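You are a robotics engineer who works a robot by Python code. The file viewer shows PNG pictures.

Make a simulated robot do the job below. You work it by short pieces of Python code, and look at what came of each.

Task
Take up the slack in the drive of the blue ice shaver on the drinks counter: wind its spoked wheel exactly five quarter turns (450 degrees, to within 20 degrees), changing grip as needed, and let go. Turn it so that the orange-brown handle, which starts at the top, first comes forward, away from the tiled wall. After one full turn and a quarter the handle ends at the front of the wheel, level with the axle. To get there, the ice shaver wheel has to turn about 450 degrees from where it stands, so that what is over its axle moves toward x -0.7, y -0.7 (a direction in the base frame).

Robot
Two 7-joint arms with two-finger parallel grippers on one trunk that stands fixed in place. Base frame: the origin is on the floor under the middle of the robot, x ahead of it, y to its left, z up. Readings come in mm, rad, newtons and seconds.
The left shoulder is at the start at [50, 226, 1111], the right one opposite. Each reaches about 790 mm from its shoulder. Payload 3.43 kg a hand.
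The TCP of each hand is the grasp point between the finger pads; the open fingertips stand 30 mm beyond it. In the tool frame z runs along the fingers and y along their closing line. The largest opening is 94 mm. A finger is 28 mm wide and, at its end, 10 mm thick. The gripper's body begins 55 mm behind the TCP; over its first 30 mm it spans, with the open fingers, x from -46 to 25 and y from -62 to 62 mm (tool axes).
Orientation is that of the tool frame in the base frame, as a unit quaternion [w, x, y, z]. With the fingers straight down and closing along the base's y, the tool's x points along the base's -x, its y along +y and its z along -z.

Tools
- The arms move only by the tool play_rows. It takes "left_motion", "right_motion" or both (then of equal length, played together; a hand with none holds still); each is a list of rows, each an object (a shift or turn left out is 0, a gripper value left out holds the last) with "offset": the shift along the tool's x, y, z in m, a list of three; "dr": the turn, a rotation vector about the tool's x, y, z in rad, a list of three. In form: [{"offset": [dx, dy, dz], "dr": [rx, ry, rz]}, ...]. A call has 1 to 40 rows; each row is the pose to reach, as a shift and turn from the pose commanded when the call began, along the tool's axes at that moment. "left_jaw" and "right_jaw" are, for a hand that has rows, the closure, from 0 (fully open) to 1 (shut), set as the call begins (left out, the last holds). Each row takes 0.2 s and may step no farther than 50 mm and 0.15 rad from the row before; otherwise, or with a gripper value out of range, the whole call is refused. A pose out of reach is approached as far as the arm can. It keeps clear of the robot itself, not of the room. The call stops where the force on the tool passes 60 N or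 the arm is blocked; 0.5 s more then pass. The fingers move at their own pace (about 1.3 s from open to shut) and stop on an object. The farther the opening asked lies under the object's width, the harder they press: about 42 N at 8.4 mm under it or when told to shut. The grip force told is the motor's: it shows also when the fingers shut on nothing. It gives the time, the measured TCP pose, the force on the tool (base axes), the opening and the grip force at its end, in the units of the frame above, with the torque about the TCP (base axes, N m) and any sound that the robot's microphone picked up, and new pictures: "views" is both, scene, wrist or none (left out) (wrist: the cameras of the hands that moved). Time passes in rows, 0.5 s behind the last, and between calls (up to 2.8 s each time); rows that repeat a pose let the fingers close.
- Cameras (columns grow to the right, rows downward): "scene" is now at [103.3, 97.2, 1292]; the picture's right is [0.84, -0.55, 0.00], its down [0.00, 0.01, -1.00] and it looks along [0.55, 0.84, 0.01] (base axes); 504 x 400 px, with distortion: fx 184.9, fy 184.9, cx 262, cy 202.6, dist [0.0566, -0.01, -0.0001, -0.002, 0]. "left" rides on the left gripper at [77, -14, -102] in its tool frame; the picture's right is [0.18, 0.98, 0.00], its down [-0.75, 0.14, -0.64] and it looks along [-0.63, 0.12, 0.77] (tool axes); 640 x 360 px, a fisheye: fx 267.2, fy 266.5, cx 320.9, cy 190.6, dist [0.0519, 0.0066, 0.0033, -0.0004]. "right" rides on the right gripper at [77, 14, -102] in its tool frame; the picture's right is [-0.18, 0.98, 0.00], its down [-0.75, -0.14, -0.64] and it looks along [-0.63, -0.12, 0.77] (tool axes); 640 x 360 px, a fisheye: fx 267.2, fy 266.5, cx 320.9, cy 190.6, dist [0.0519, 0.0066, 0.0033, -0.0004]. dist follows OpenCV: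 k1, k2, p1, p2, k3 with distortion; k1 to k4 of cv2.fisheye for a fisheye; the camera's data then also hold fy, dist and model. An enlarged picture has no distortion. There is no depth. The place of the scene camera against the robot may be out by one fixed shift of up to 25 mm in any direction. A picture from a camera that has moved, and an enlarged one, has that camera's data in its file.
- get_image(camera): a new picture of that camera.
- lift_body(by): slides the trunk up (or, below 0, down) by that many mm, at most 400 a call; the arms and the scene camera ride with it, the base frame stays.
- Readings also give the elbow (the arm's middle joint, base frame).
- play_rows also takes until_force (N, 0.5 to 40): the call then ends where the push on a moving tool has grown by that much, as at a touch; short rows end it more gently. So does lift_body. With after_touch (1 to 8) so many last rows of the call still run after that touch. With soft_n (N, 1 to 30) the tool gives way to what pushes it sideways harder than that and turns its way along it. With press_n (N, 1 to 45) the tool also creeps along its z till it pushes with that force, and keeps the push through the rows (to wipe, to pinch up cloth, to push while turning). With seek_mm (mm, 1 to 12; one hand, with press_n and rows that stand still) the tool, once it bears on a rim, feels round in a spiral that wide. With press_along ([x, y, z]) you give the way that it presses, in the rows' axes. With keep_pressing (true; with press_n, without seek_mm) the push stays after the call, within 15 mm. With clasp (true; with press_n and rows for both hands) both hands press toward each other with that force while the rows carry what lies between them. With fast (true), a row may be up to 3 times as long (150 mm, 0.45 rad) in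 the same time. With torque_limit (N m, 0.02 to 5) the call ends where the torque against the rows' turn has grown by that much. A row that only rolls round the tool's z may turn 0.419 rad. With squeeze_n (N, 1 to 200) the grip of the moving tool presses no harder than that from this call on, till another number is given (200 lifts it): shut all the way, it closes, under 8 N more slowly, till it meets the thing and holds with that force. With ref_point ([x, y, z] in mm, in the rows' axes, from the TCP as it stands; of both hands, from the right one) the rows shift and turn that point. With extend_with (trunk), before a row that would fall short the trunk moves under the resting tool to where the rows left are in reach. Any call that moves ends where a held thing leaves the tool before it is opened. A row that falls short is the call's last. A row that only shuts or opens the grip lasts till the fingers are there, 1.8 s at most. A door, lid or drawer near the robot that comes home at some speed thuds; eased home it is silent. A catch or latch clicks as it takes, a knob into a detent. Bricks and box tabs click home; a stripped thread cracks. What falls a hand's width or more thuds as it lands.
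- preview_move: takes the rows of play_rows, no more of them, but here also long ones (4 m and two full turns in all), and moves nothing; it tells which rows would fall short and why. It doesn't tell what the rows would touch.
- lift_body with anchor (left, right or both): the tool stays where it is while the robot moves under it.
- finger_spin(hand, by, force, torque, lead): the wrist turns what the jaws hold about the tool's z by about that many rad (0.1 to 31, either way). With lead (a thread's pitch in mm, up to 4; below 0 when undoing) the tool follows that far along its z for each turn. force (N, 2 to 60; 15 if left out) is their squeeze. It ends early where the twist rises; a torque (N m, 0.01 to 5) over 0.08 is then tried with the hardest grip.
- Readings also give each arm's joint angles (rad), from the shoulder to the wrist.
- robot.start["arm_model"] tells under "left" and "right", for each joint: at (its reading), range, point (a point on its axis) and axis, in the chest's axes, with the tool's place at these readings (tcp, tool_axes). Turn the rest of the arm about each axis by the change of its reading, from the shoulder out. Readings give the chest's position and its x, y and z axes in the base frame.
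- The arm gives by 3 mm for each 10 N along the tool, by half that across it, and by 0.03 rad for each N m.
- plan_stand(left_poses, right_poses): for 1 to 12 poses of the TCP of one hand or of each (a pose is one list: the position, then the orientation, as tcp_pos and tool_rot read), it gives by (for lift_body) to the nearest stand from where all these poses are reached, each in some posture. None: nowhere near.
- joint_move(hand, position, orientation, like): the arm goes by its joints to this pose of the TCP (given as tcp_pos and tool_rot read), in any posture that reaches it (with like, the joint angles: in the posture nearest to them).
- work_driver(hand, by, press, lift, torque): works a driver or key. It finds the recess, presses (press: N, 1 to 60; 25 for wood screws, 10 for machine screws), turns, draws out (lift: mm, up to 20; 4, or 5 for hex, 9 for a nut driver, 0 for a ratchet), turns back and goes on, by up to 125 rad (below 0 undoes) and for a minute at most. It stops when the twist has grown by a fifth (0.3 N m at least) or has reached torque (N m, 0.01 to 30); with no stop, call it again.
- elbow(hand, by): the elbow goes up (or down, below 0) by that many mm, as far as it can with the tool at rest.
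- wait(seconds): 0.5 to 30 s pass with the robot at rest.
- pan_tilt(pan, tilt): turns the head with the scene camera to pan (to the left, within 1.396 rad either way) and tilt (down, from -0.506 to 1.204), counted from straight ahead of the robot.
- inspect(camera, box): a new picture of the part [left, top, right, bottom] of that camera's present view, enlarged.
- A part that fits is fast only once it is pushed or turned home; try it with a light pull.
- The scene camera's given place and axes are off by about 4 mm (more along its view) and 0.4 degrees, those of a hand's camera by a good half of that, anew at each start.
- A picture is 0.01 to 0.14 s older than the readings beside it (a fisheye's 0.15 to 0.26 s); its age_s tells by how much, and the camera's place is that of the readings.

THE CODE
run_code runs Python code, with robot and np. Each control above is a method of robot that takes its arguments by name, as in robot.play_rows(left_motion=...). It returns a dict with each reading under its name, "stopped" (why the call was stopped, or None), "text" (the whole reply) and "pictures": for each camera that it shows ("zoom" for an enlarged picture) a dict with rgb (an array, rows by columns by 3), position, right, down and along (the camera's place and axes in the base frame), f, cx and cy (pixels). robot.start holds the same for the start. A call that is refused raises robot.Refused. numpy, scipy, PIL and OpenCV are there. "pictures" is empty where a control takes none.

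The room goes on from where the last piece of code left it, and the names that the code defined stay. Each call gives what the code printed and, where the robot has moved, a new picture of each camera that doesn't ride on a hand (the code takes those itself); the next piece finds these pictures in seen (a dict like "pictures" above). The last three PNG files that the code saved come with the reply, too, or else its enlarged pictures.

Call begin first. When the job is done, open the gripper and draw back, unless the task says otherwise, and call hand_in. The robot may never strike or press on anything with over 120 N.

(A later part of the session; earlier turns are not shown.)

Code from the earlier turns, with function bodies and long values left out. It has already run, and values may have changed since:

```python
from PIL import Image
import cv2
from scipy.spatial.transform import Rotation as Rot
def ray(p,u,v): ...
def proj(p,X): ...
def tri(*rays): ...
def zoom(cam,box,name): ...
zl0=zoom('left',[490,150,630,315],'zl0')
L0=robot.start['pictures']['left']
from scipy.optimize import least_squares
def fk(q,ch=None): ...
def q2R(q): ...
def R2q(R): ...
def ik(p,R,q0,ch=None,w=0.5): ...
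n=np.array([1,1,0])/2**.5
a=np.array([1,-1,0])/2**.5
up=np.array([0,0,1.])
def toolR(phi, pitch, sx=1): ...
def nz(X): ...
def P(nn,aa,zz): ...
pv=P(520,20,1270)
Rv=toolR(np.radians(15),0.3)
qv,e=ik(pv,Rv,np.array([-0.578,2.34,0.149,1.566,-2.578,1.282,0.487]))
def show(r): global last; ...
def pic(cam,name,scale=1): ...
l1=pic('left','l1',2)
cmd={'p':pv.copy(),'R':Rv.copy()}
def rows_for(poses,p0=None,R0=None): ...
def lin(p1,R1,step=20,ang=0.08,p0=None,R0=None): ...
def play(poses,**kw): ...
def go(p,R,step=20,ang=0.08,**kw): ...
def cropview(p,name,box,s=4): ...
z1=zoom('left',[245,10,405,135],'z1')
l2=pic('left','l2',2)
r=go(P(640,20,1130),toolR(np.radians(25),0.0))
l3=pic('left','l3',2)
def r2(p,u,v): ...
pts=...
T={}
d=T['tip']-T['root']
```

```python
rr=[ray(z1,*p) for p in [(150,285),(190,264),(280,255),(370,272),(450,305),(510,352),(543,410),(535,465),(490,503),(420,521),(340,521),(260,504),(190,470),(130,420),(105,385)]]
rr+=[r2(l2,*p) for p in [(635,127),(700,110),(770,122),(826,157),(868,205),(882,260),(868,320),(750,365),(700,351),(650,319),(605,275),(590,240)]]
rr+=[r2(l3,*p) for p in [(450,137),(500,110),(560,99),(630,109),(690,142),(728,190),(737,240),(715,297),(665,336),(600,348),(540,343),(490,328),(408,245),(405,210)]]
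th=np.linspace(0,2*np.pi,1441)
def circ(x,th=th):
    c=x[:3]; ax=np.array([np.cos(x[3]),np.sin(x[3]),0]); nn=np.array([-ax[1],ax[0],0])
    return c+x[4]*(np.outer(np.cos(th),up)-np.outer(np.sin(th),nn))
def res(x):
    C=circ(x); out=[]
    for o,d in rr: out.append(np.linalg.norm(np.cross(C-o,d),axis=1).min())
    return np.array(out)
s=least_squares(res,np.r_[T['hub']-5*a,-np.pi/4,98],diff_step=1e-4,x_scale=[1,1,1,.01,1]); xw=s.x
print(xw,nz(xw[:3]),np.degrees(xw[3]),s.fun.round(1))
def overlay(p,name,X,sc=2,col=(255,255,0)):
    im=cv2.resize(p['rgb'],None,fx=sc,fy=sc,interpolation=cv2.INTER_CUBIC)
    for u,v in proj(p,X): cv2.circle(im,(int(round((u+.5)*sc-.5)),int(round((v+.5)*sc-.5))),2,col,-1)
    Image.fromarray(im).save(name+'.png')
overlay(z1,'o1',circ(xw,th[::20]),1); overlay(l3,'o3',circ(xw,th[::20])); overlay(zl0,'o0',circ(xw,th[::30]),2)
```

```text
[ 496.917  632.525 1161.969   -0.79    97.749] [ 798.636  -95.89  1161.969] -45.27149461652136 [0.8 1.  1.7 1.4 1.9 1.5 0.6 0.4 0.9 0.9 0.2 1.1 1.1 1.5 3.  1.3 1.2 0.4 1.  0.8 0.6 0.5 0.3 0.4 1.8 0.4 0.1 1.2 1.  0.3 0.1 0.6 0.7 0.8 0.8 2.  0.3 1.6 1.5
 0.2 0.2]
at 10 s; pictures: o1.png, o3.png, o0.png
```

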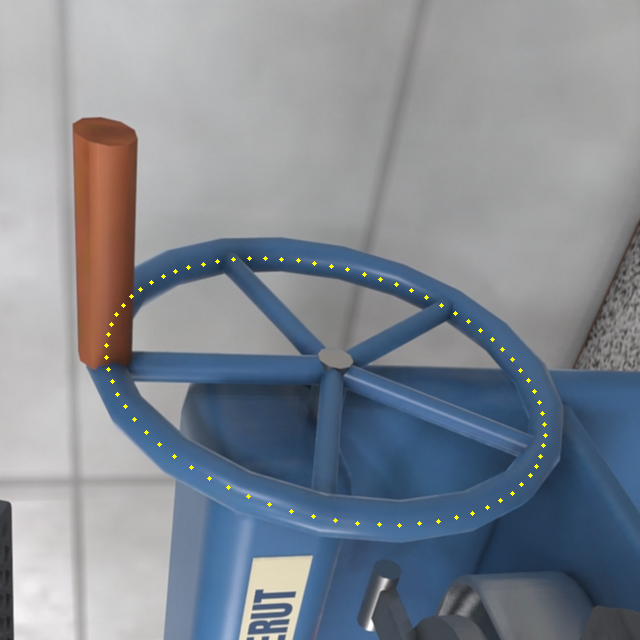

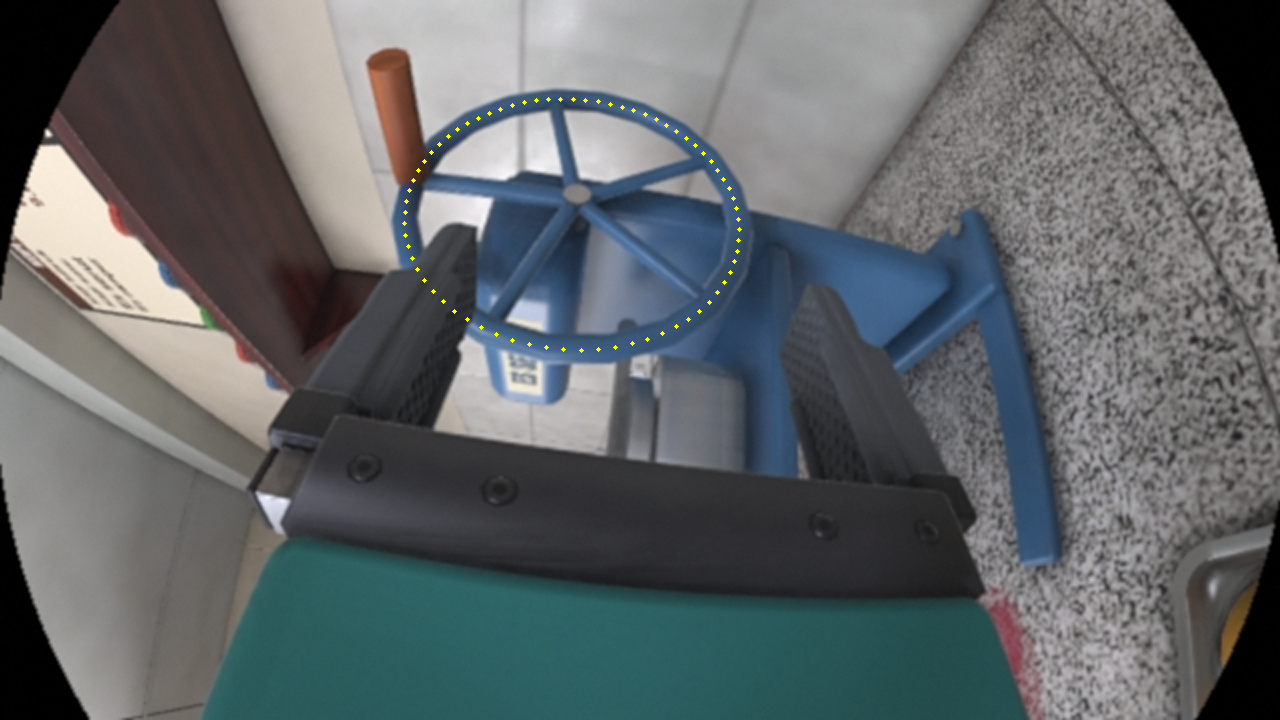

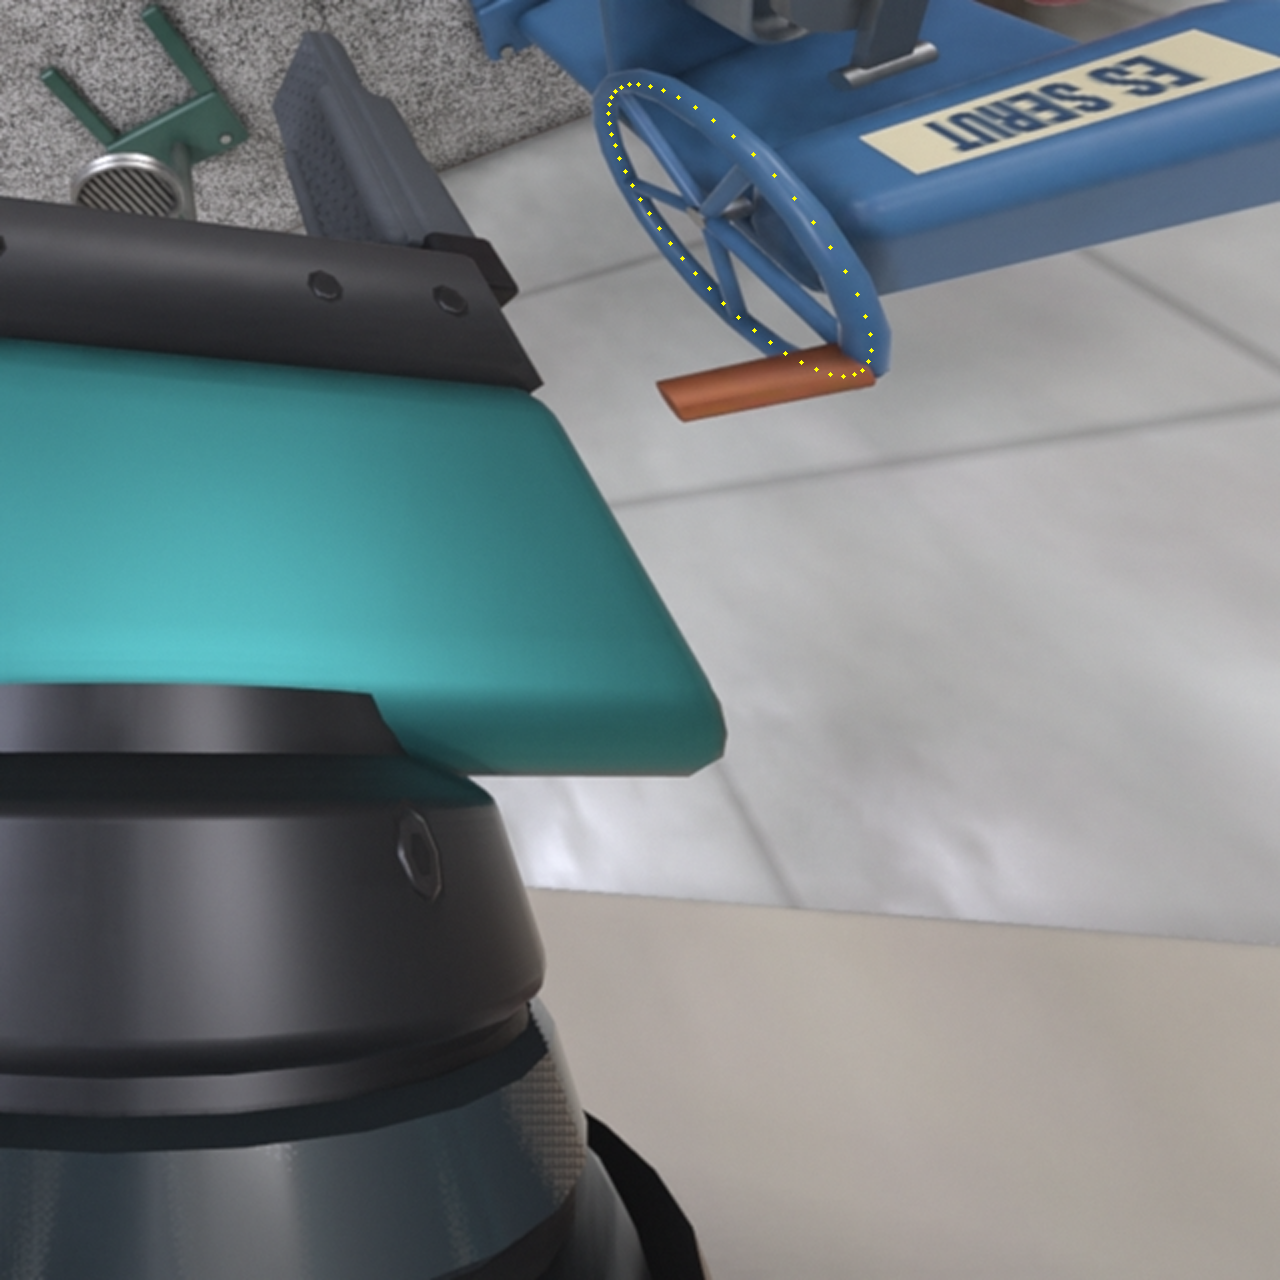

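```python
for p_,u,v in [(l2,870,160),(l2,970,10),(l3,850,215),(l3,985,10)]:
    o,d=r2(p_,u,v); print('wall',nz(o+d*(850-o[2])/d[2]).round())
C=P(798.6,-40,1162); RW=98.0
def hp(t): return C+RW*(np.cos(t)*up-np.sin(t)*n)
q=np.array(last['left_joint angles'])
for phi,pit in [(25,0.0),(25,0.35),(15,0.35)]:
    print(phi,pit)
    qq=q.copy()
    for t in range(0,361,45):
        qq,e=ik(hp(np.radians(t)),toolR(np.radians(phi),pit),qq); pts_=fk(qq)[2]
        print(t,qq.round(2),round(e,1),nz(pts_[3]).round(),nz(pts_[5]).round())
Rg=toolR(np.radians(22),0.25)
poses=lin(hp(0)-100*Rg[:,2],Rg,step=200,ang=1)+[(hp(np.radians(t)),Rg) for t in range(0,451,15)]
print(robot.preview_move(left_motion=rows_for(poses))['text'])
```

```text
wall [1040. -290.  850.]
wall [1050.  -51.  850.]
wall [1047. -288.  850.]
wall [1055.    2.  850.]
25 0.0
0 [-0.55  2.34  0.39  1.39 -2.48  1.36  0.14] 0.0 [ 436. -183. 1288.] [ 626.   40. 1260.]
45 [-0.4   2.28  0.34  1.74 -2.52  1.58  0.24] 0.0 [ 424. -216. 1291.] [ 557.   40. 1231.]
90 [-0.48  2.23  0.3   1.92 -2.58  1.71  0.42] 0.0 [ 436. -216. 1273.] [ 528.   40. 1162.]
135 [-0.7   2.24  0.3   1.82 -2.65  1.66  0.58] 0.0 [ 460. -192. 1246.] [ 557.   40. 1093.]
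180 [-0.92  2.29  0.34  1.5  -2.66  1.45  0.61] 0.0 [ 477. -159. 1222.] [ 626.   40. 1064.]
225 [-1.04  2.37  0.4   1.12 -2.58  1.21  0.48] 0.0 [ 484. -128. 1208.] [ 696.   40. 1093.]
270 [-1.02  2.42  0.45  0.89 -2.48  1.07  0.27] 0.0 [ 480. -115. 1218.] [ 724.   40. 1162.]
315 [-0.81  2.4   0.44  1.03 -2.46  1.14  0.15] 0.0 [ 462. -138. 1257.] [ 696.   40. 1231.]
360 [-0.55  2.34  0.39  1.39 -2.48  1.36  0.14] 0.0 [ 436. -183. 1288.] [ 626.   40. 1260.]
25 0.35
0 [-0.59  2.34  0.58  1.21 -2.17  1.38 -0.3 ] 0.0 [ 440. -176. 1285.] [ 637.   40. 1319.]
45 [-0.43  2.24  0.53  1.6  -2.23  1.59 -0.13] 0.0 [ 428. -219. 1283.] [ 568.   40. 1290.]
90 [-0.46  2.16  0.48  1.83 -2.3   1.67  0.06] 0.0 [ 436. -233. 1262.] [ 539.   40. 1221.]
135 [-0.64  2.15  0.45  1.77 -2.39  1.57  0.2 ] 0.0 [ 455. -217. 1241.] [ 568.   40. 1152.]
180 [-0.85  2.22  0.48  1.46 -2.39  1.35  0.19] 0.0 [ 472. -181. 1225.] [ 637.   40. 1123.]
225 [-1.    2.33  0.55  1.04 -2.27  1.14 -0.01] 0.0 [ 481. -139. 1215.] [ 706.   40. 1152.]
270 [-1.04  2.43  0.64  0.71 -2.12  1.06 -0.3 ] 0.0 [ 480. -107. 1218.] [ 735.   40. 1221.]
315 [-0.86  2.42  0.64  0.8  -2.11  1.17 -0.39] 0.0 [ 464. -124. 1253.] [ 706.   40. 1290.]
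360 [-0.6   2.33  0.6   1.21 -2.18  1.39 -0.3 ] 0.0 [ 441. -177. 1283.] [ 637.   40. 1319.]
15 0.35
0 [-0.5   2.24  0.58  1.31 -2.18  1.26 -0.34] 0.0 [ 435. -211. 1277.] [ 626.    9. 1323.]
45 [-0.33  2.12  0.53  1.69 -2.26  1.47 -0.2 ] 0.0 [ 424. -252. 1265.] [ 557.    9. 1294.]
90 [-0.35  2.02  0.46  1.92 -2.38  1.55 -0.03] 0.0 [ 431. -269. 1238.] [ 528.    9. 1225.]
135 [-0.53  2.01  0.42  1.87 -2.5   1.44  0.12] 0.0 [ 447. -256. 1221.] [ 557.    9. 1156.]
180 [-0.75  2.1   0.45  1.57 -2.49  1.21  0.15] 0.0 [ 464. -220. 1217.] [ 626.    9. 1127.]
225 [-0.9   2.22  0.53  1.17 -2.34  0.99 -0.01] 0.0 [ 475. -177. 1218.] [ 696.    9. 1156.]
270 [-0.92  2.31  0.61  0.88 -2.15  0.92 -0.3 ] 0.0 [ 475. -149. 1228.] [ 724.    9. 1225.]
315 [-0.76  2.32  0.63  0.96 -2.11  1.04 -0.41] 0.0 [ 459. -163. 1258.] [ 696.    9. 1294.]
360 [-0.5   2.23  0.59  1.31 -2.18  1.26 -0.35] 0.0 [ 436. -211. 1276.] [ 626.    9. 1323.]
every row is in reach
at 10 s; pictures: scene
```

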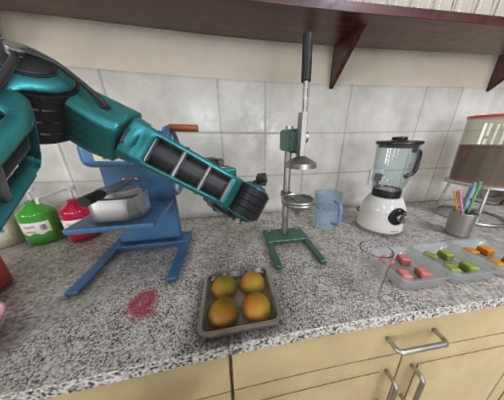

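```python
r=go(hp(0)-70*Rg[:,2],Rg,step=15,left_jaw=0.4); robot.wait(seconds=0.5)
l4=pic('left','l4',2)
H=np.array([P(798.6,aa,1260) for aa in np.linspace(-91,-13,9)])
overlay(l4,'l4',np.r_[H,circ(xw,th[::30])])
r=robot.pan_tilt(pan=0.85,tilt=0.1)
zs=zoom('scene',[230,130,380,250],'zs')
```

```text
None t 12.5 nz [ 734.8  -14.4 1276.5] F [-0.3  0.7  0.3] T [ 0.   -0.01  0.04] w 56.0 0.0 q [-0.414, 2.358, 0.506, 1.513, -2.203, 1.489, -0.112] elb [ 417. -198. 1305.] chest [0.4, -0.7, 1111.3]
  err [-0.9 -0.6  0.4] [-0.002  0.001 -0.   ]
  TEXT: ["left joints allow a turn about the tool's z of: [2.967, -3.316]"]
zs 3.32 times; it has an f, cx and cy of its own (396, 504, 3)
at 14 s; pictures: scene, l4.png, zs.png
```

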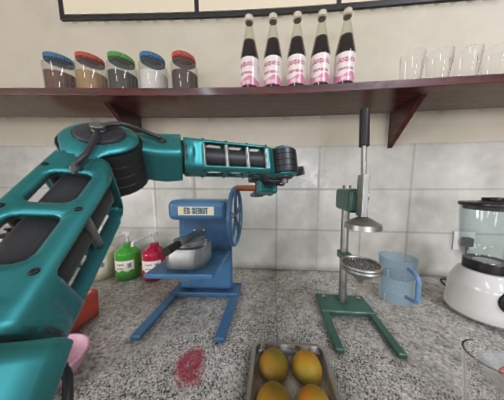

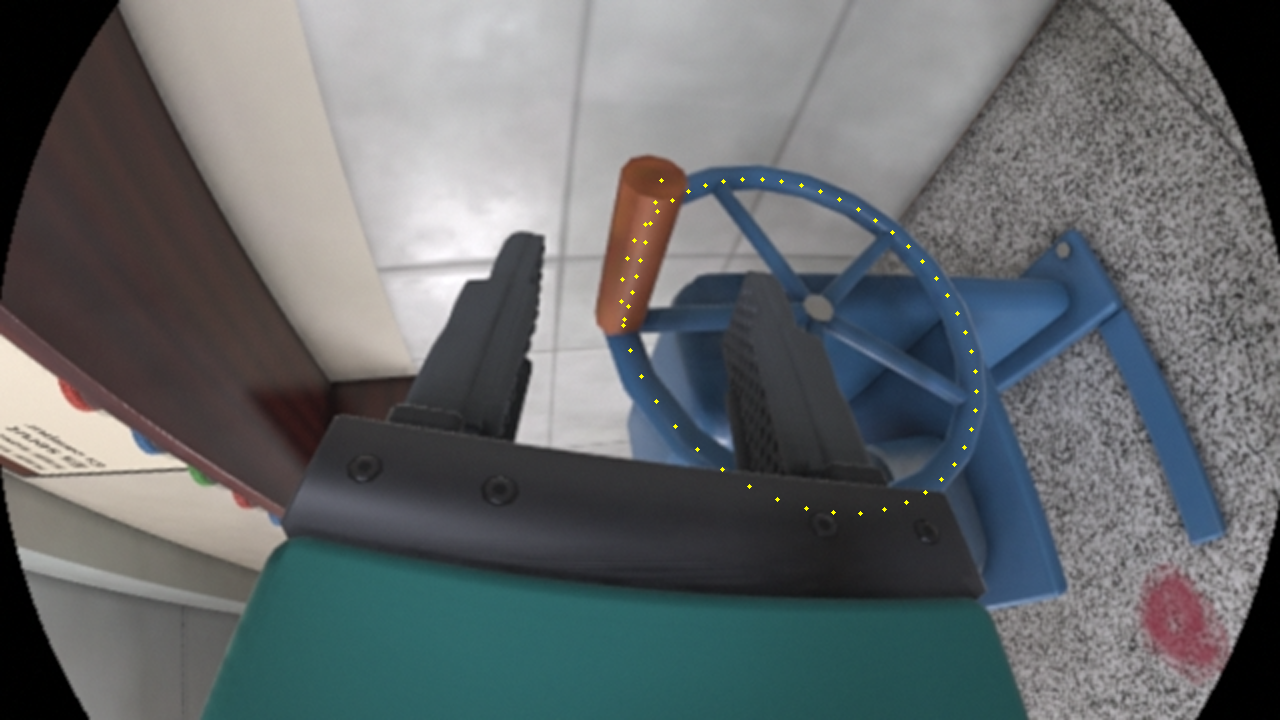

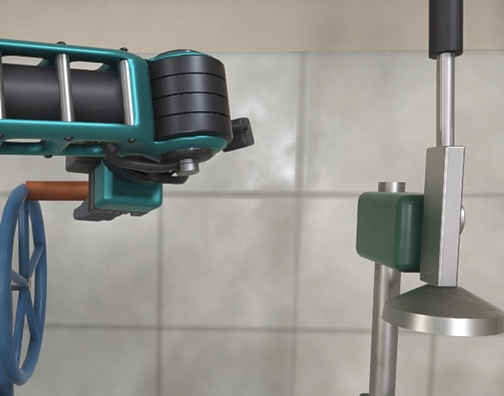

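```python
X,e=tri(*pts['tip'],r2(l4,652,177)); print('tip',nz(X),e)
X,e=tri(*pts['hub'],r2(l4,819,307)); print('hub',nz(X),e)
C=P(798.8,-40,1162.3); RW=99.0
r=go(hp(0),Rg,step=10,until_force=6)
if r['stopped'] is None:
    r=play([(cmd['p'],cmd['R'])]*8,left_jaw=1.0,squeeze_n=20)
    r=robot.wait(seconds=0.5); show(r)
l5=pic('left','l5',2)
```

```text
tip [ 801.147  -14.019 1260.818] [2.1, 1.2, 1.3, 1.5]
hub [ 800.61   -91.458 1161.785] [1.8, 1.1, 0.9, 1.3]
None t 17.4 nz [ 799.6  -40.7 1261.1] F [ 0.9 -0.2  0.2] T [-0.    0.01  0.  ] w 56.0 0.1 q [-0.517, 2.332, 0.469, 1.307, -2.234, 1.302, -0.164] elb [ 430. -189. 1291.] chest [0.3, -0.7, 1111.3]
  err [ 0.8 -0.7 -0.2] [-0.001  0.004  0.001]
  TEXT: ["left joints allow a turn about the tool's z of: [2.967, -3.491]"]
None t 21.2 nz [ 798.9  -40.9 1260.3] F [-3.3  1.1  0.5] T [-0.01  0.04 -0.02] w 26.4 20.8 q [-0.517, 2.332, 0.468, 1.307, -2.232, 1.304, -0.166] elb [ 430. -189. 1291.] chest [0.5, -0.5, 1111.2]
  err [ 0.1 -0.9 -1. ] [ 0.002  0.001 -0.   ]
  TEXT: ["left joints allow a turn about the tool's z of: [2.967, -3.491]"]
None t 21.8 nz [ 799.   -40.9 1260.3] F [-2.5 -0.7 -0.7] T [-0.01 -0.01 -0.01] w 26.4 20.9 q [-0.517, 2.332, 0.468, 1.307, -2.231, 1.304, -0.166] elb [ 430. -189. 1291.] chest [0.6, -0.4, 1111.3]
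at 22 s; pictures: scene, l5.png
```

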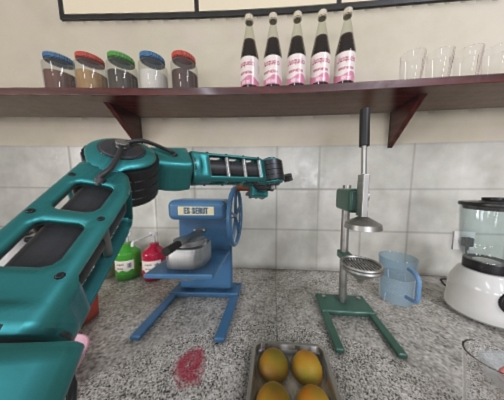

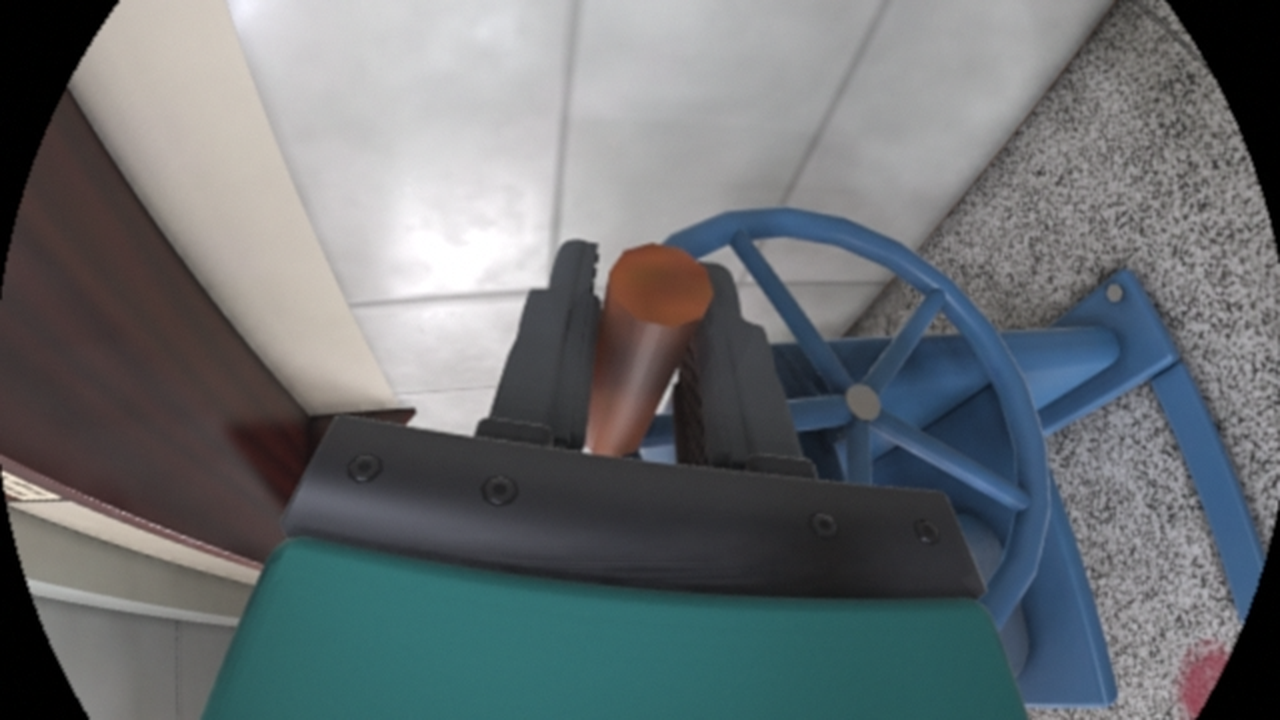

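```python
phi=np.radians(22)
def arc(t0,t1,p0,p1,step=4):
    N=int(np.ceil(max(abs(t1-t0)/step,abs(p1-p0)/0.05)))
    return [(hp(np.radians(t0+(t1-t0)*k/N)),toolR(phi,p0+(p1-p0)*k/N)) for k in range(1,N+1)]
ps=arc(0,10,0.25,0.25-np.radians(10),2); r=play(ps+[ps[-1]]*3,until_force=25)
l6=pic('left','l6',1)
if r['stopped'] is None:
    ps=arc(10,10,0.25-np.radians(10),0.30); r=play(ps+[ps[-1]]*3,torque_limit=0.6)
l7=pic('left','l7',1)
```

```text
None t 23.6 nz [ 783.3  -40.4 1259.1] F [ 1.6 -0.9 -1. ] T [ 0.13 -0.11  0.01] w 26.4 21.3 q [-0.476, 2.283, 0.433, 1.473, -2.449, 1.368, 0.035] elb [ 429. -205. 1286.] chest [0.2, 0.2, 1110.6]
  err [ 1.7 -0.4 -0.7] [-0.001 -0.005  0.004]
  TEXT: ["left joints allow a turn about the tool's z of: [3.142, -3.316]"]
None t 25.2 nz [ 783.   -40.4 1259.4] F [ 2.6  0.1 -0.4] T [0.08 0.21 0.06] w 26.4 21.3 q [-0.476, 2.314, 0.485, 1.365, -2.204, 1.358, -0.197] elb [ 430. -198. 1292.] chest [0.2, 0.1, 1110.7]
  err [ 1.4 -0.4 -0.4] [-0.002  0.007  0.   ]
  TEXT: ["left joints allow a turn about the tool's z of: [2.793, -3.491]"]
at 25 s; pictures: scene, l6.png, l7.png
```

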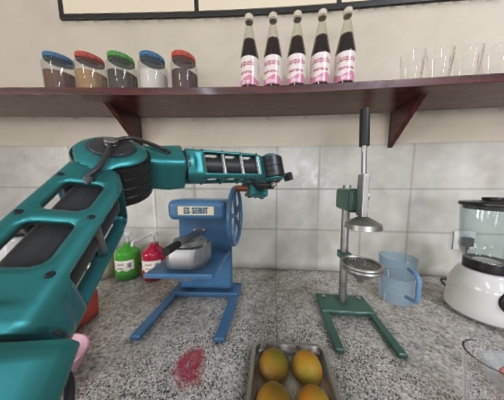

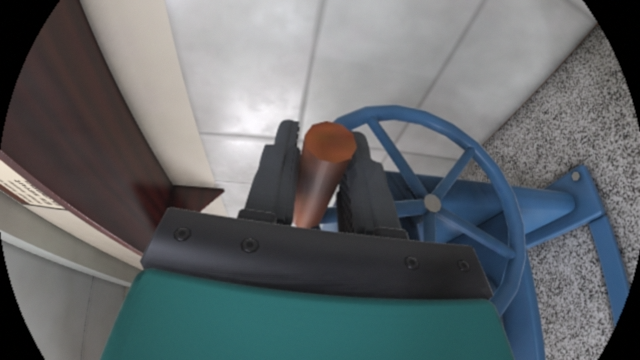

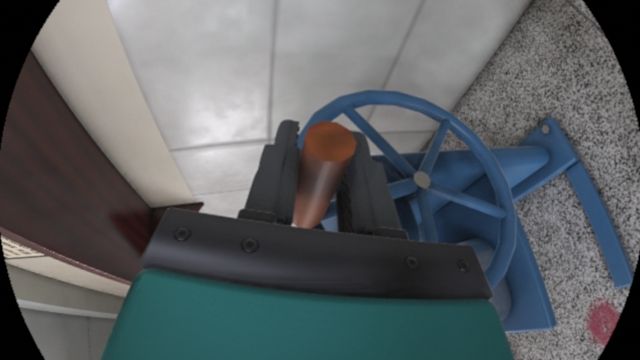

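```python
ims=[Image.fromarray(p['rgb']).crop((270,100,390,240)).resize((480,560),Image.BICUBIC) for p in (l5,l6,l7)]
W=Image.new('RGB',(1440,560))
for i,im in enumerate(ims): W.paste(im,(480*i,0))
W.save('cmp.png')
```

```text
at 25 s; pictures: cmp.png
```

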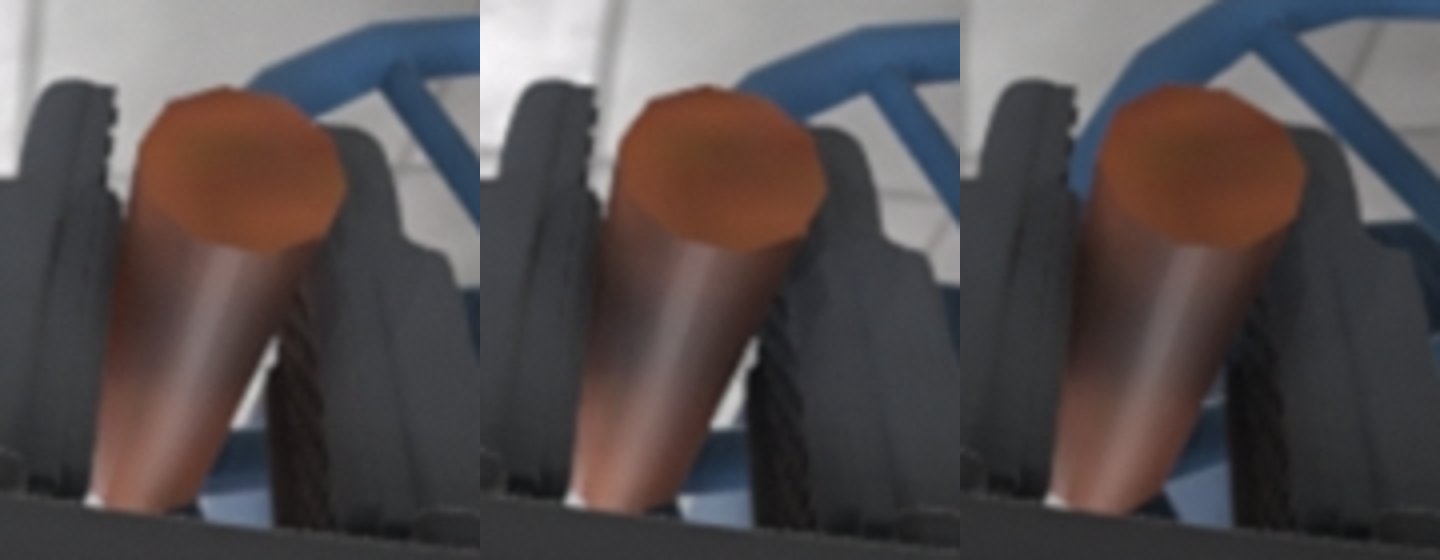

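```python
X,e=tri(r2(l4,1065,592),r2(l2,965,467),r2(l1,885,333)); print('table corner',nz(X),e); tc=X
X,e=tri(r2(l1,764,460),ray(L0,591,60)); print('knob',nz(X),e); kb=X
edges=np.linspace(10,450,11)
pstart=[0.70,0.75,0.80,0.80,0.70,0.45,0.35,0.55,0.70,0.75]
def segd(A,B,X):
    t=np.clip((X-A)@(B-A)/((B-A)@(B-A)),0,1); return np.linalg.norm(A+t*(B-A)-X)
qq=np.array(last['left_joint angles']); allp=[]
for i in range(10):
    t0,t1=edges[i],edges[i+1]; p0=pstart[i]; p1=p0-np.radians(t1-t0)
    for t,p in((t0,p0),((t0+t1)/2,(p0+p1)/2),(t1,p1)):
        qq,e=ik(hp(np.radians(t)),toolR(phi,p),qq); J=fk(qq)[2]; allp.append((hp(np.radians(t)),toolR(phi,p)))
        print(i,t,round(p,2),qq.round(2),round(e,1),nz(J[3]).round(),nz(J[5]).round(),round(segd(J[3],J[5],tc)),round(segd(J[3],J[5],kb)))
print(robot.preview_move(left_motion=rows_for(allp[:15]))['text'])
print(robot.preview_move(left_motion=rows_for(allp[12:]))['text'])
```

```text
table corner [ 628.312 -126.201 1025.655] [1.3, 1.8, 0.9]
knob [ 590.829 -236.8   1096.775] [3.4, 3.4]
0 10.0 0.7 [-0.61  2.4   0.65  0.99 -1.82  1.49 -0.67] 0.0 [ 437. -159. 1294.] [ 647.   31. 1373.] 320 262
0 32.0 0.32 [-0.44  2.22  0.57  1.55 -2.27  1.52 -0.18] 0.0 [ 430. -222. 1278.] [ 579.   31. 1301.] 293 236
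0 54.0 -0.07 [-0.46  2.12  0.46  1.84 -2.73  1.66  0.2 ] 0.0 [ 438. -241. 1253.] [ 543.   31. 1209.] 241 203
1 54.0 0.75 [-0.53  2.22  0.77  1.41 -1.94  1.7  -0.49] 0.0 [ 438. -212. 1272.] [ 590.   31. 1341.] 303 233
1 76.0 0.37 [-0.5   2.06  0.68  1.81 -2.36  1.7  -0.1 ] 0.0 [ 443. -247. 1239.] [ 538.   31. 1249.] 258 199
1 98.0 -0.02 [-0.63  2.01  0.54  1.96 -2.82  1.77  0.26] 0.0 [ 454. -246. 1215.] [ 525.   31. 1145.] 202 167
2 98.0 0.8 [-0.62  2.08  0.82  1.6  -2.01  1.75 -0.36] 0.0 [ 452. -232. 1235.] [ 578.   31. 1275.] 257 193
2 120.0 0.42 [-0.7   1.99  0.72  1.83 -2.44  1.67 -0.02] 0.0 [ 457. -247. 1206.] [ 552.   31. 1184.] 208 162
2 142.0 0.03 [-0.83  2.05  0.55  1.82 -2.83  1.66  0.39] 0.0 [ 468. -226. 1199.] [ 562.   31. 1090.] 157 145
3 142.0 0.8 [-0.79  2.07  0.8   1.53 -2.07  1.59 -0.31] 0.0 [ 464. -222. 1214.] [ 615.   31. 1211.] 208 164
3 164.0 0.42 [-0.88  2.04  0.72  1.6  -2.48  1.47  0.03] 0.0 [ 471. -222. 1196.] [ 610.   31. 1138.] 164 143
3 186.0 0.03 [-1.03  2.12  0.63  1.49 -2.83  1.43  0.41] 0.0 [ 482. -194. 1185.] [ 633.   31. 1070.] 125 134
4 186.0 0.7 [-0.99  2.14  0.85  1.25 -2.15  1.37 -0.33] 0.0 [ 479. -189. 1199.] [ 674.   31. 1177.] 177 152
4 208.0 0.32 [-1.06  2.15  0.8   1.25 -2.53  1.25  0.02] 0.0 [ 484. -183. 1187.] [ 678.   31. 1130.] 148 141
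4 230.0 -0.07 [-1.12  2.26  0.62  1.12 -2.81  1.22  0.45] 0.0 [ 489. -151. 1185.] [ 699.   31. 1087.] 131 152
5 230.0 0.45 [-1.07  2.26  0.8   0.97 -2.26  1.14 -0.25] 0.0 [ 485. -151. 1199.] [ 716.   31. 1175.] 177 166
5 252.0 0.07 [-1.1   2.27  0.74  0.98 -2.66  1.1   0.17] 0.0 [ 488. -147. 1192.] [ 717.   31. 1143.] 159 161
5 274.0 -0.32 [-1.11  2.4   0.43  0.88 -2.83  1.15  0.66] 0.0 [ 487. -113. 1197.] [ 730.   31. 1114.] 156 183
6 274.0 0.35 [-1.03  2.38  0.72  0.74 -2.18  1.04 -0.34] 0.0 [ 480. -121. 1218.] [ 732.   31. 1230.] 213 198
6 296.0 -0.03 [-0.96  2.31  0.64  0.98 -2.65  1.1   0.16] 0.0 [ 478. -147. 1222.] [ 712.   31. 1200.] 200 186
6 318.0 -0.42 [-0.88  2.42  0.27  1.07 -2.83  1.25  0.69] 0.0 [ 469. -127. 1245.] [ 704.   31. 1164.] 196 206
7 318.0 0.55 [-0.93  2.46  0.83  0.58 -1.96  1.23 -0.74] 0.0 [ 467. -106. 1248.] [ 715.   31. 1328.] 267 235
7 340.0 0.17 [-0.74  2.24  0.75  1.18 -2.47  1.29 -0.2 ] 0.0 [ 460. -183. 1250.] [ 659.   31. 1284.] 255 206
7 362.0 -0.22 [-0.61  2.21  0.49  1.48 -2.83  1.42  0.27] 0.0 [ 450. -205. 1257.] [ 623.   31. 1223.] 232 202
8 362.0 0.7 [-0.74  2.37  0.9   0.89 -1.99  1.54 -0.75] 0.0 [ 453. -150. 1272.] [ 661.   31. 1375.] 299 239
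8 384.0 0.32 [-0.62  2.14  0.85  1.48 -2.4   1.58 -0.3 ] 0.0 [ 450. -220. 1247.] [ 591.   31. 1308.] 274 206
8 406.0 -0.07 [-0.61  2.02  0.71  1.8  -2.83  1.67  0.05] 0.0 [ 451. -246. 1222.] [ 552.   31. 1219.] 232 179
9 406.0 0.75 [-0.66  2.18  0.99  1.33 -2.06  1.77 -0.57] 0.0 [ 451. -205. 1254.] [ 599.   31. 1351.] 290 213
9 428.0 0.37 [-0.65  2.01  0.91  1.77 -2.44  1.76 -0.21] 0.0 [ 453. -246. 1217.] [ 543.   31. 1262.] 251 181
9 450.0 -0.02 [-0.64  1.99  0.6   1.96 -2.83  1.78  0.2 ] 0.0 [ 454. -250. 1210.] [ 524.   31. 1159.] 208 166
every row is in reach
every row is in reach
at 25 s; pictures: scene
```

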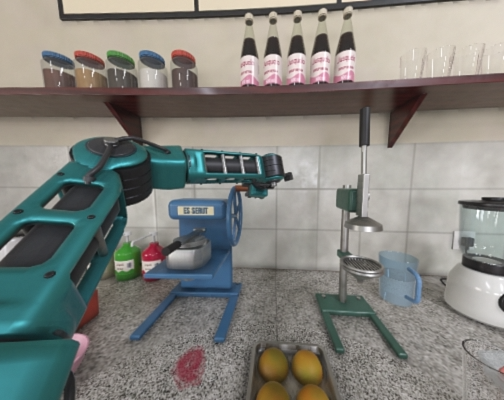

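```python
state={'t':10.0,'p':0.30}
def regrip(p1,name=None):
    t=state['t']
    r=play([(cmd['p'],cmd['R'])]*4,left_jaw=0.5)
    ps=arc(t,t,state['p'],p1); ps=ps[1::2]+[ps[-1]]
    r=play(ps+[ps[-1]],torque_limit=0.8)
    assert r['stopped'] is None
    state['p']=p1
    if name: globals()[name]=pic('left',name)
    r=play([(cmd['p'],cmd['R'])]*6,left_jaw=1.0,squeeze_n=25)
    assert 22<r['left_grip_width']<30, 'grip'
def stroke(t1):
    t0=state['t'];p0=state['p'];p1=p0-np.radians(t1-t0)
    ps=arc(t0,t1,p0,p1,3); r=play(ps+[ps[-1]]*2,until_force=20)
    assert r['stopped'] is None
    state['t']=t1;state['p']=p1
regrip(0.70,'g1')
stroke(54)
e1=pic('left','e1')
```

```text
None t 27.2 nz [ 780.9  -40.2 1260.2] F [-0.6  0.2  0.1] T [0.01 0.04 0.02] w 47.3 0.1 q [-0.476, 2.314, 0.487, 1.361, -2.194, 1.361, -0.208] elb [ 430. -198. 1292.] chest [0.0, 1.2, 1110.7]
  err [-0.7 -0.2  0.4] [ 0.    -0.003  0.001]
  TEXT: ["left joints allow a turn about the tool's z of: [2.793, -3.491]"]
None t 28.5 nz [ 781.4  -40.4 1260.3] F [0.1 0.5 0.1] T [ 0.    0.   -0.02] w 47.3 0.1 q [-0.59, 2.419, 0.599, 0.995, -1.782, 1.463, -0.663] elb [ 433. -161. 1297.] chest [-0.1, 1.2, 1110.7]
  err [-0.2 -0.4  0.5] [ 0.002  0.002 -0.004]
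  TEXT: ["left joints allow a turn about the tool's z of: [2.269, -3.665]"]
None t 30.9 nz [ 781.6  -40.1 1260.5] F [ 1.  -1.   1.9] T [ 0.02 -0.01  0.01] w 26.4 24.0 q [-0.588, 2.419, 0.599, 0.995, -1.784, 1.461, -0.661] elb [ 432. -158. 1299.] chest [-0.1, 1.1, 1110.7]
  err [-0.  -0.1  0.7] [-0.001  0.006 -0.002]
  TEXT: ["left joints allow a turn about the tool's z of: [2.269, -3.665]"]
None t 34.7 nz [ 717.9  -39.4 1221. ] F [ 0.7 -0.4  2.3] T [-0.05  0.05  0.01] w 26.4 24.5 q [-0.379, 2.222, 0.311, 1.845, -2.641, 1.606, 0.304] elb [ 425. -232. 1279.] chest [-0.8, -0.5, 1109.4]
  err [-0.8  0.6  0.5] [-0.005  0.003 -0.002]
  TEXT: ["left joints allow a turn about the tool's z of: [3.491, -2.967]"]
at 35 s; pictures: scene, g1.png, e1.png
```

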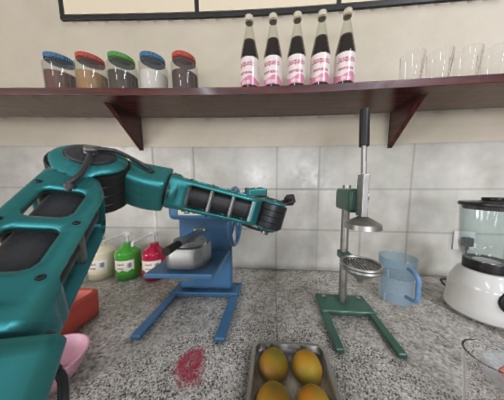

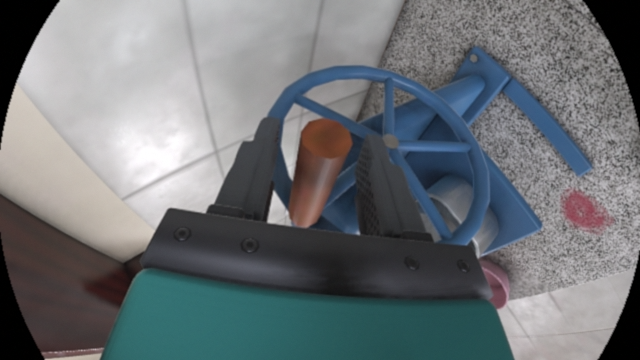

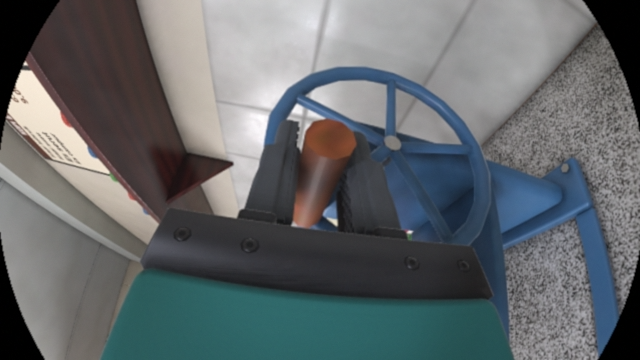

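```python
regrip(pstart[1],'g2'); stroke(98)
regrip(pstart[2],'g3'); stroke(142)
e3=pic('left','e3')
```

```text
None t 36.1 nz [ 718.7  -40.3 1220.4] F [-0.1 -0.4 -0.2] T [0.01 0.01 0.02] w 47.4 0.1 q [-0.379, 2.224, 0.311, 1.845, -2.641, 1.606, 0.305] elb [ 425. -232. 1279.] chest [-0.6, -0.4, 1109.3]
  err [-0.  -0.3 -0.1] [-0.005  0.003 -0.002]
  TEXT: ["left joints allow a turn about the tool's z of: [3.491, -2.967]"]
None t 38.4 nz [ 718.7  -40.2 1220.4] F [-0.1 -0.1  0.6] T [0.01 0.06 0.  ] w 47.4 0.1 q [-0.407, 2.32, 0.52, 1.4, -1.78, 1.576, -0.456] elb [ 418. -206. 1300.] chest [-0.5, -0.4, 1109.3]
  err [-0.  -0.2 -0.1] [-0.003 -0.    -0.003]
  TEXT: ["left joints allow a turn about the tool's z of: [2.443, -3.491]"]
None t 40.8 nz [ 718.8  -40.2 1220.3] F [-0.2  0.9  0.1] T [-0.01  0.02  0.01] w 26.0 25.1 q [-0.407, 2.32, 0.52, 1.4, -1.78, 1.576, -0.454] elb [ 418. -205. 1301.] chest [-0.6, -0.4, 1109.3]
  err [ 0.1 -0.2 -0.2] [-0.003 -0.    -0.003]
  TEXT: ["left joints allow a turn about the tool's z of: [2.443, -3.491]"]
None t 44.6 nz [ 698.6  -40.6 1150.3] F [-4.5  0.8  0.9] T [-0.04  0.14 -0.03] w 26.0 24.8 q [-0.456, 2.243, 0.218, 1.969, -2.63, 1.667, 0.503] elb [ 433. -219. 1275.] chest [-0.3, -1.3, 1112.0]
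  err [-2.1 -0.6  1.8] [-0.     0.004 -0.004]
  TEXT: ["left joints allow a turn about the tool's z of: [3.665, -2.793]"]
None t 46.9 nz [ 698.7  -40.7 1149.8] F [0.3 0.6 0. ] T [-0.03  0.    0.05] w 47.5 0.0 q [-0.457, 2.243, 0.216, 1.97, -2.635, 1.672, 0.508] elb [ 433. -219. 1275.] chest [-0.3, 1.3, 1111.6]
  err [-2.1 -0.7  1.3] [-0.002  0.009 -0.006]
  TEXT: ["left joints allow a turn about the tool's z of: [3.665, -2.793]"]
None t 49.0 nz [ 700.4  -38.7 1149.1] F [ 0.5  1.1 -0.3] T [ 0.02 -0.01 -0.01] w 47.5 0.0 q [-0.4, 2.265, 0.415, 1.6, -1.78, 1.532, -0.288] elb [ 420. -220. 1287.] chest [-0.3, 1.3, 1111.5]
  err [-0.4  1.3  0.6] [-0.    -0.004 -0.004]
  TEXT: ["left joints allow a turn about the tool's z of: [2.618, -3.316]"]
None t 51.4 nz [ 700.5  -38.6 1149.2] F [-0.   0.4 -0.7] T [ 0.01 -0.01  0.  ] w 26.4 24.4 q [-0.4, 2.265, 0.415, 1.6, -1.782, 1.532, -0.288] elb [ 420. -220. 1287.] chest [-0.3, 1.3, 1111.5]
  err [-0.3  1.4  0.7] [ 0.001 -0.002 -0.004]
  TEXT: ["left joints allow a turn about the tool's z of: [2.618, -3.316]"]
None t 55.2 nz [ 735.   -37.8 1082.9] F [-5.2 -0.1  0.4] T [-0.03  0.11 -0.03] w 26.4 25.0 q [-0.67, 2.265, 0.218, 1.827, -2.644, 1.564, 0.618] elb [ 456. -191. 1253.] chest [-0.6, 1.0, 1111.5]
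  err [-2.9  2.2 -1.4] [ 0.001  0.003 -0.006]
  TEXT: ["left joints allow a turn about the tool's z of: [3.84, -2.618]"]
at 55 s; pictures: scene, g2.png, g3.png, e3.png
```

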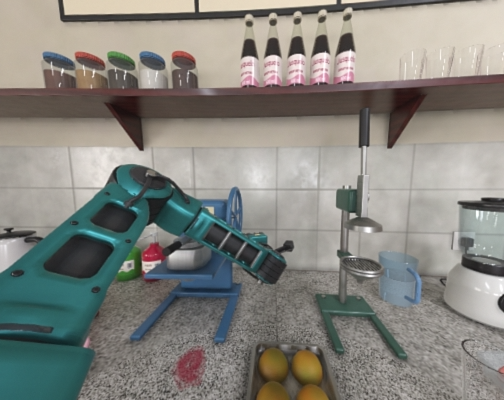

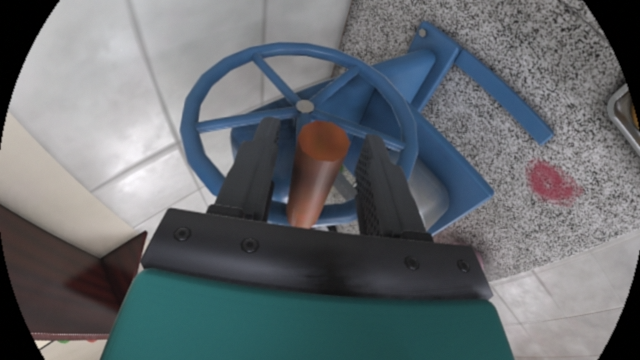

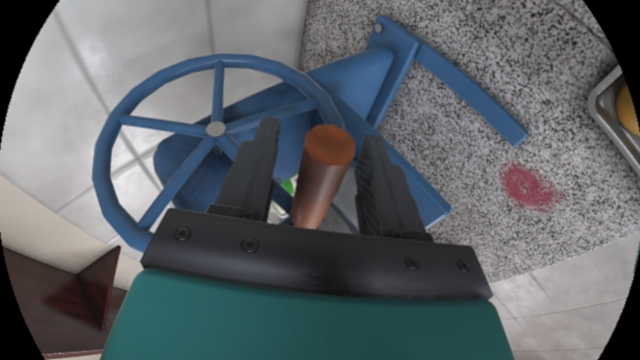

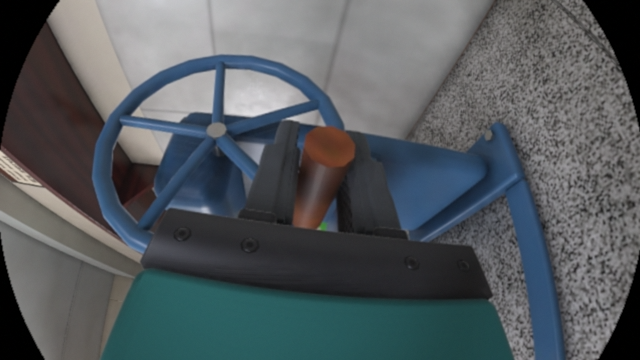

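```python
regrip(pstart[3],'g4'); stroke(186)
s4=pic('scene','s4',2)
regrip(pstart[4],'g5'); stroke(230)
e5=pic('left','e5')
```

```text
None t 57.0 nz [ 735.   -37.8 1082.8] F [ 0.2  0.2 -0.6] T [0. 0. 0.] w 47.3 0.1 q [-0.668, 2.265, 0.218, 1.829, -2.646, 1.566, 0.618] elb [ 456. -191. 1253.] chest [-0.3, 1.3, 1111.6]
  err [-2.9  2.2 -1.5] [ 0.001  0.003 -0.006]
  TEXT: ["left joints allow a turn about the tool's z of: [3.84, -2.618]"]
None t 59.1 nz [ 737.5  -40.  1083.6] F [-0.5  0.1  0.3] T [ 0.02  0.01 -0.01] w 47.3 0.0 q [-0.56, 2.258, 0.37, 1.531, -1.836, 1.372, -0.222] elb [ 444. -200. 1269.] chest [-0.4, 1.3, 1111.6]
  err [-0.3 -0.  -0.7] [ 0.     0.001 -0.   ]
  TEXT: ["left joints allow a turn about the tool's z of: [2.793, -3.316]"]
None t 61.5 nz [ 736.7  -40.9 1082.4] F [-3.5  0.6  0. ] T [-0.01  0.13  0.03] w 26.5 24.9 q [-0.56, 2.257, 0.368, 1.538, -1.838, 1.372, -0.216] elb [ 444. -200. 1269.] chest [-0.3, 1.3, 1111.5]
  err [-1.2 -0.9 -1.9] [-0.    -0.002 -0.002]
  TEXT: ["left joints allow a turn about the tool's z of: [2.793, -3.316]"]
None t 65.3 nz [ 808.2  -41.2 1059.5] F [-4.5 -2.1 -2.2] T [ 0.03  0.2  -0.05] w 26.5 24.6 q [-0.88, 2.325, 0.25, 1.494, -2.628, 1.342, 0.637] elb [ 473. -153. 1232.] chest [-0.2, 1.6, 1111.5]
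  err [-1.  -1.2 -4.3] [ 0.002 -0.001 -0.003]
  TEXT: ["left joints allow a turn about the tool's z of: [3.84, -2.618]"]
None t 67.1 nz [ 808.2  -41.2 1059.4] F [ 0.5 -0.1  0.7] T [-0.02 -0.02  0.  ] w 47.2 0.0 q [-0.881, 2.325, 0.251, 1.492, -2.628, 1.342, 0.637] elb [ 473. -156. 1232.] chest [-0.3, 1.3, 1111.6]
  err [-0.9 -1.2 -4.4] [ 0.    -0.001 -0.002]
  TEXT: ["left joints allow a turn about the tool's z of: [3.84, -2.618]"]
None t 69.1 nz [ 807.9  -39.2 1064.7] F [0.3 0.7 0.2] T [0.01 0.02 0.  ] w 47.2 0.1 q [-0.78, 2.323, 0.377, 1.255, -1.876, 1.168, -0.23] elb [ 463. -162. 1250.] chest [-0.3, 1.3, 1111.6]
  err [-1.3  0.8  0.9] [ 0.002  0.003 -0.002]
  TEXT: ["left joints allow a turn about the tool's z of: [2.793, -3.316]"]
None t 71.5 nz [ 808.3  -39.5 1060.8] F [-3.7  0.5 -1.3] T [ 0.12  0.15 -0.05] w 26.7 22.8 q [-0.78, 2.321, 0.375, 1.26, -1.876, 1.164, -0.229] elb [ 464. -160. 1249.] chest [0.0, 1.5, 1111.5]
  err [-0.9  0.5 -3. ] [-0.001 -0.002 -0.006]
  TEXT: ["left joints allow a turn about the tool's z of: [2.793, -3.316]"]
None t 75.3 nz [ 877.   -39.4 1098.4] F [ 4.   1.8 -9.8] T [-0.01  0.19  0.03] w 26.7 23.3 q [-1.023, 2.421, 0.253, 1.112, -2.604, 1.141, 0.635] elb [ 481. -117. 1215.] chest [1.1, 0.2, 1111.3]
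  err [ 2.4  0.6 -0.3] [ 0.003  0.006 -0.002]
  TEXT: ["left joints allow a turn about the tool's z of: [3.665, -2.618]"]
at 75 s; pictures: scene, s4.png, g5.png, e5.png
```

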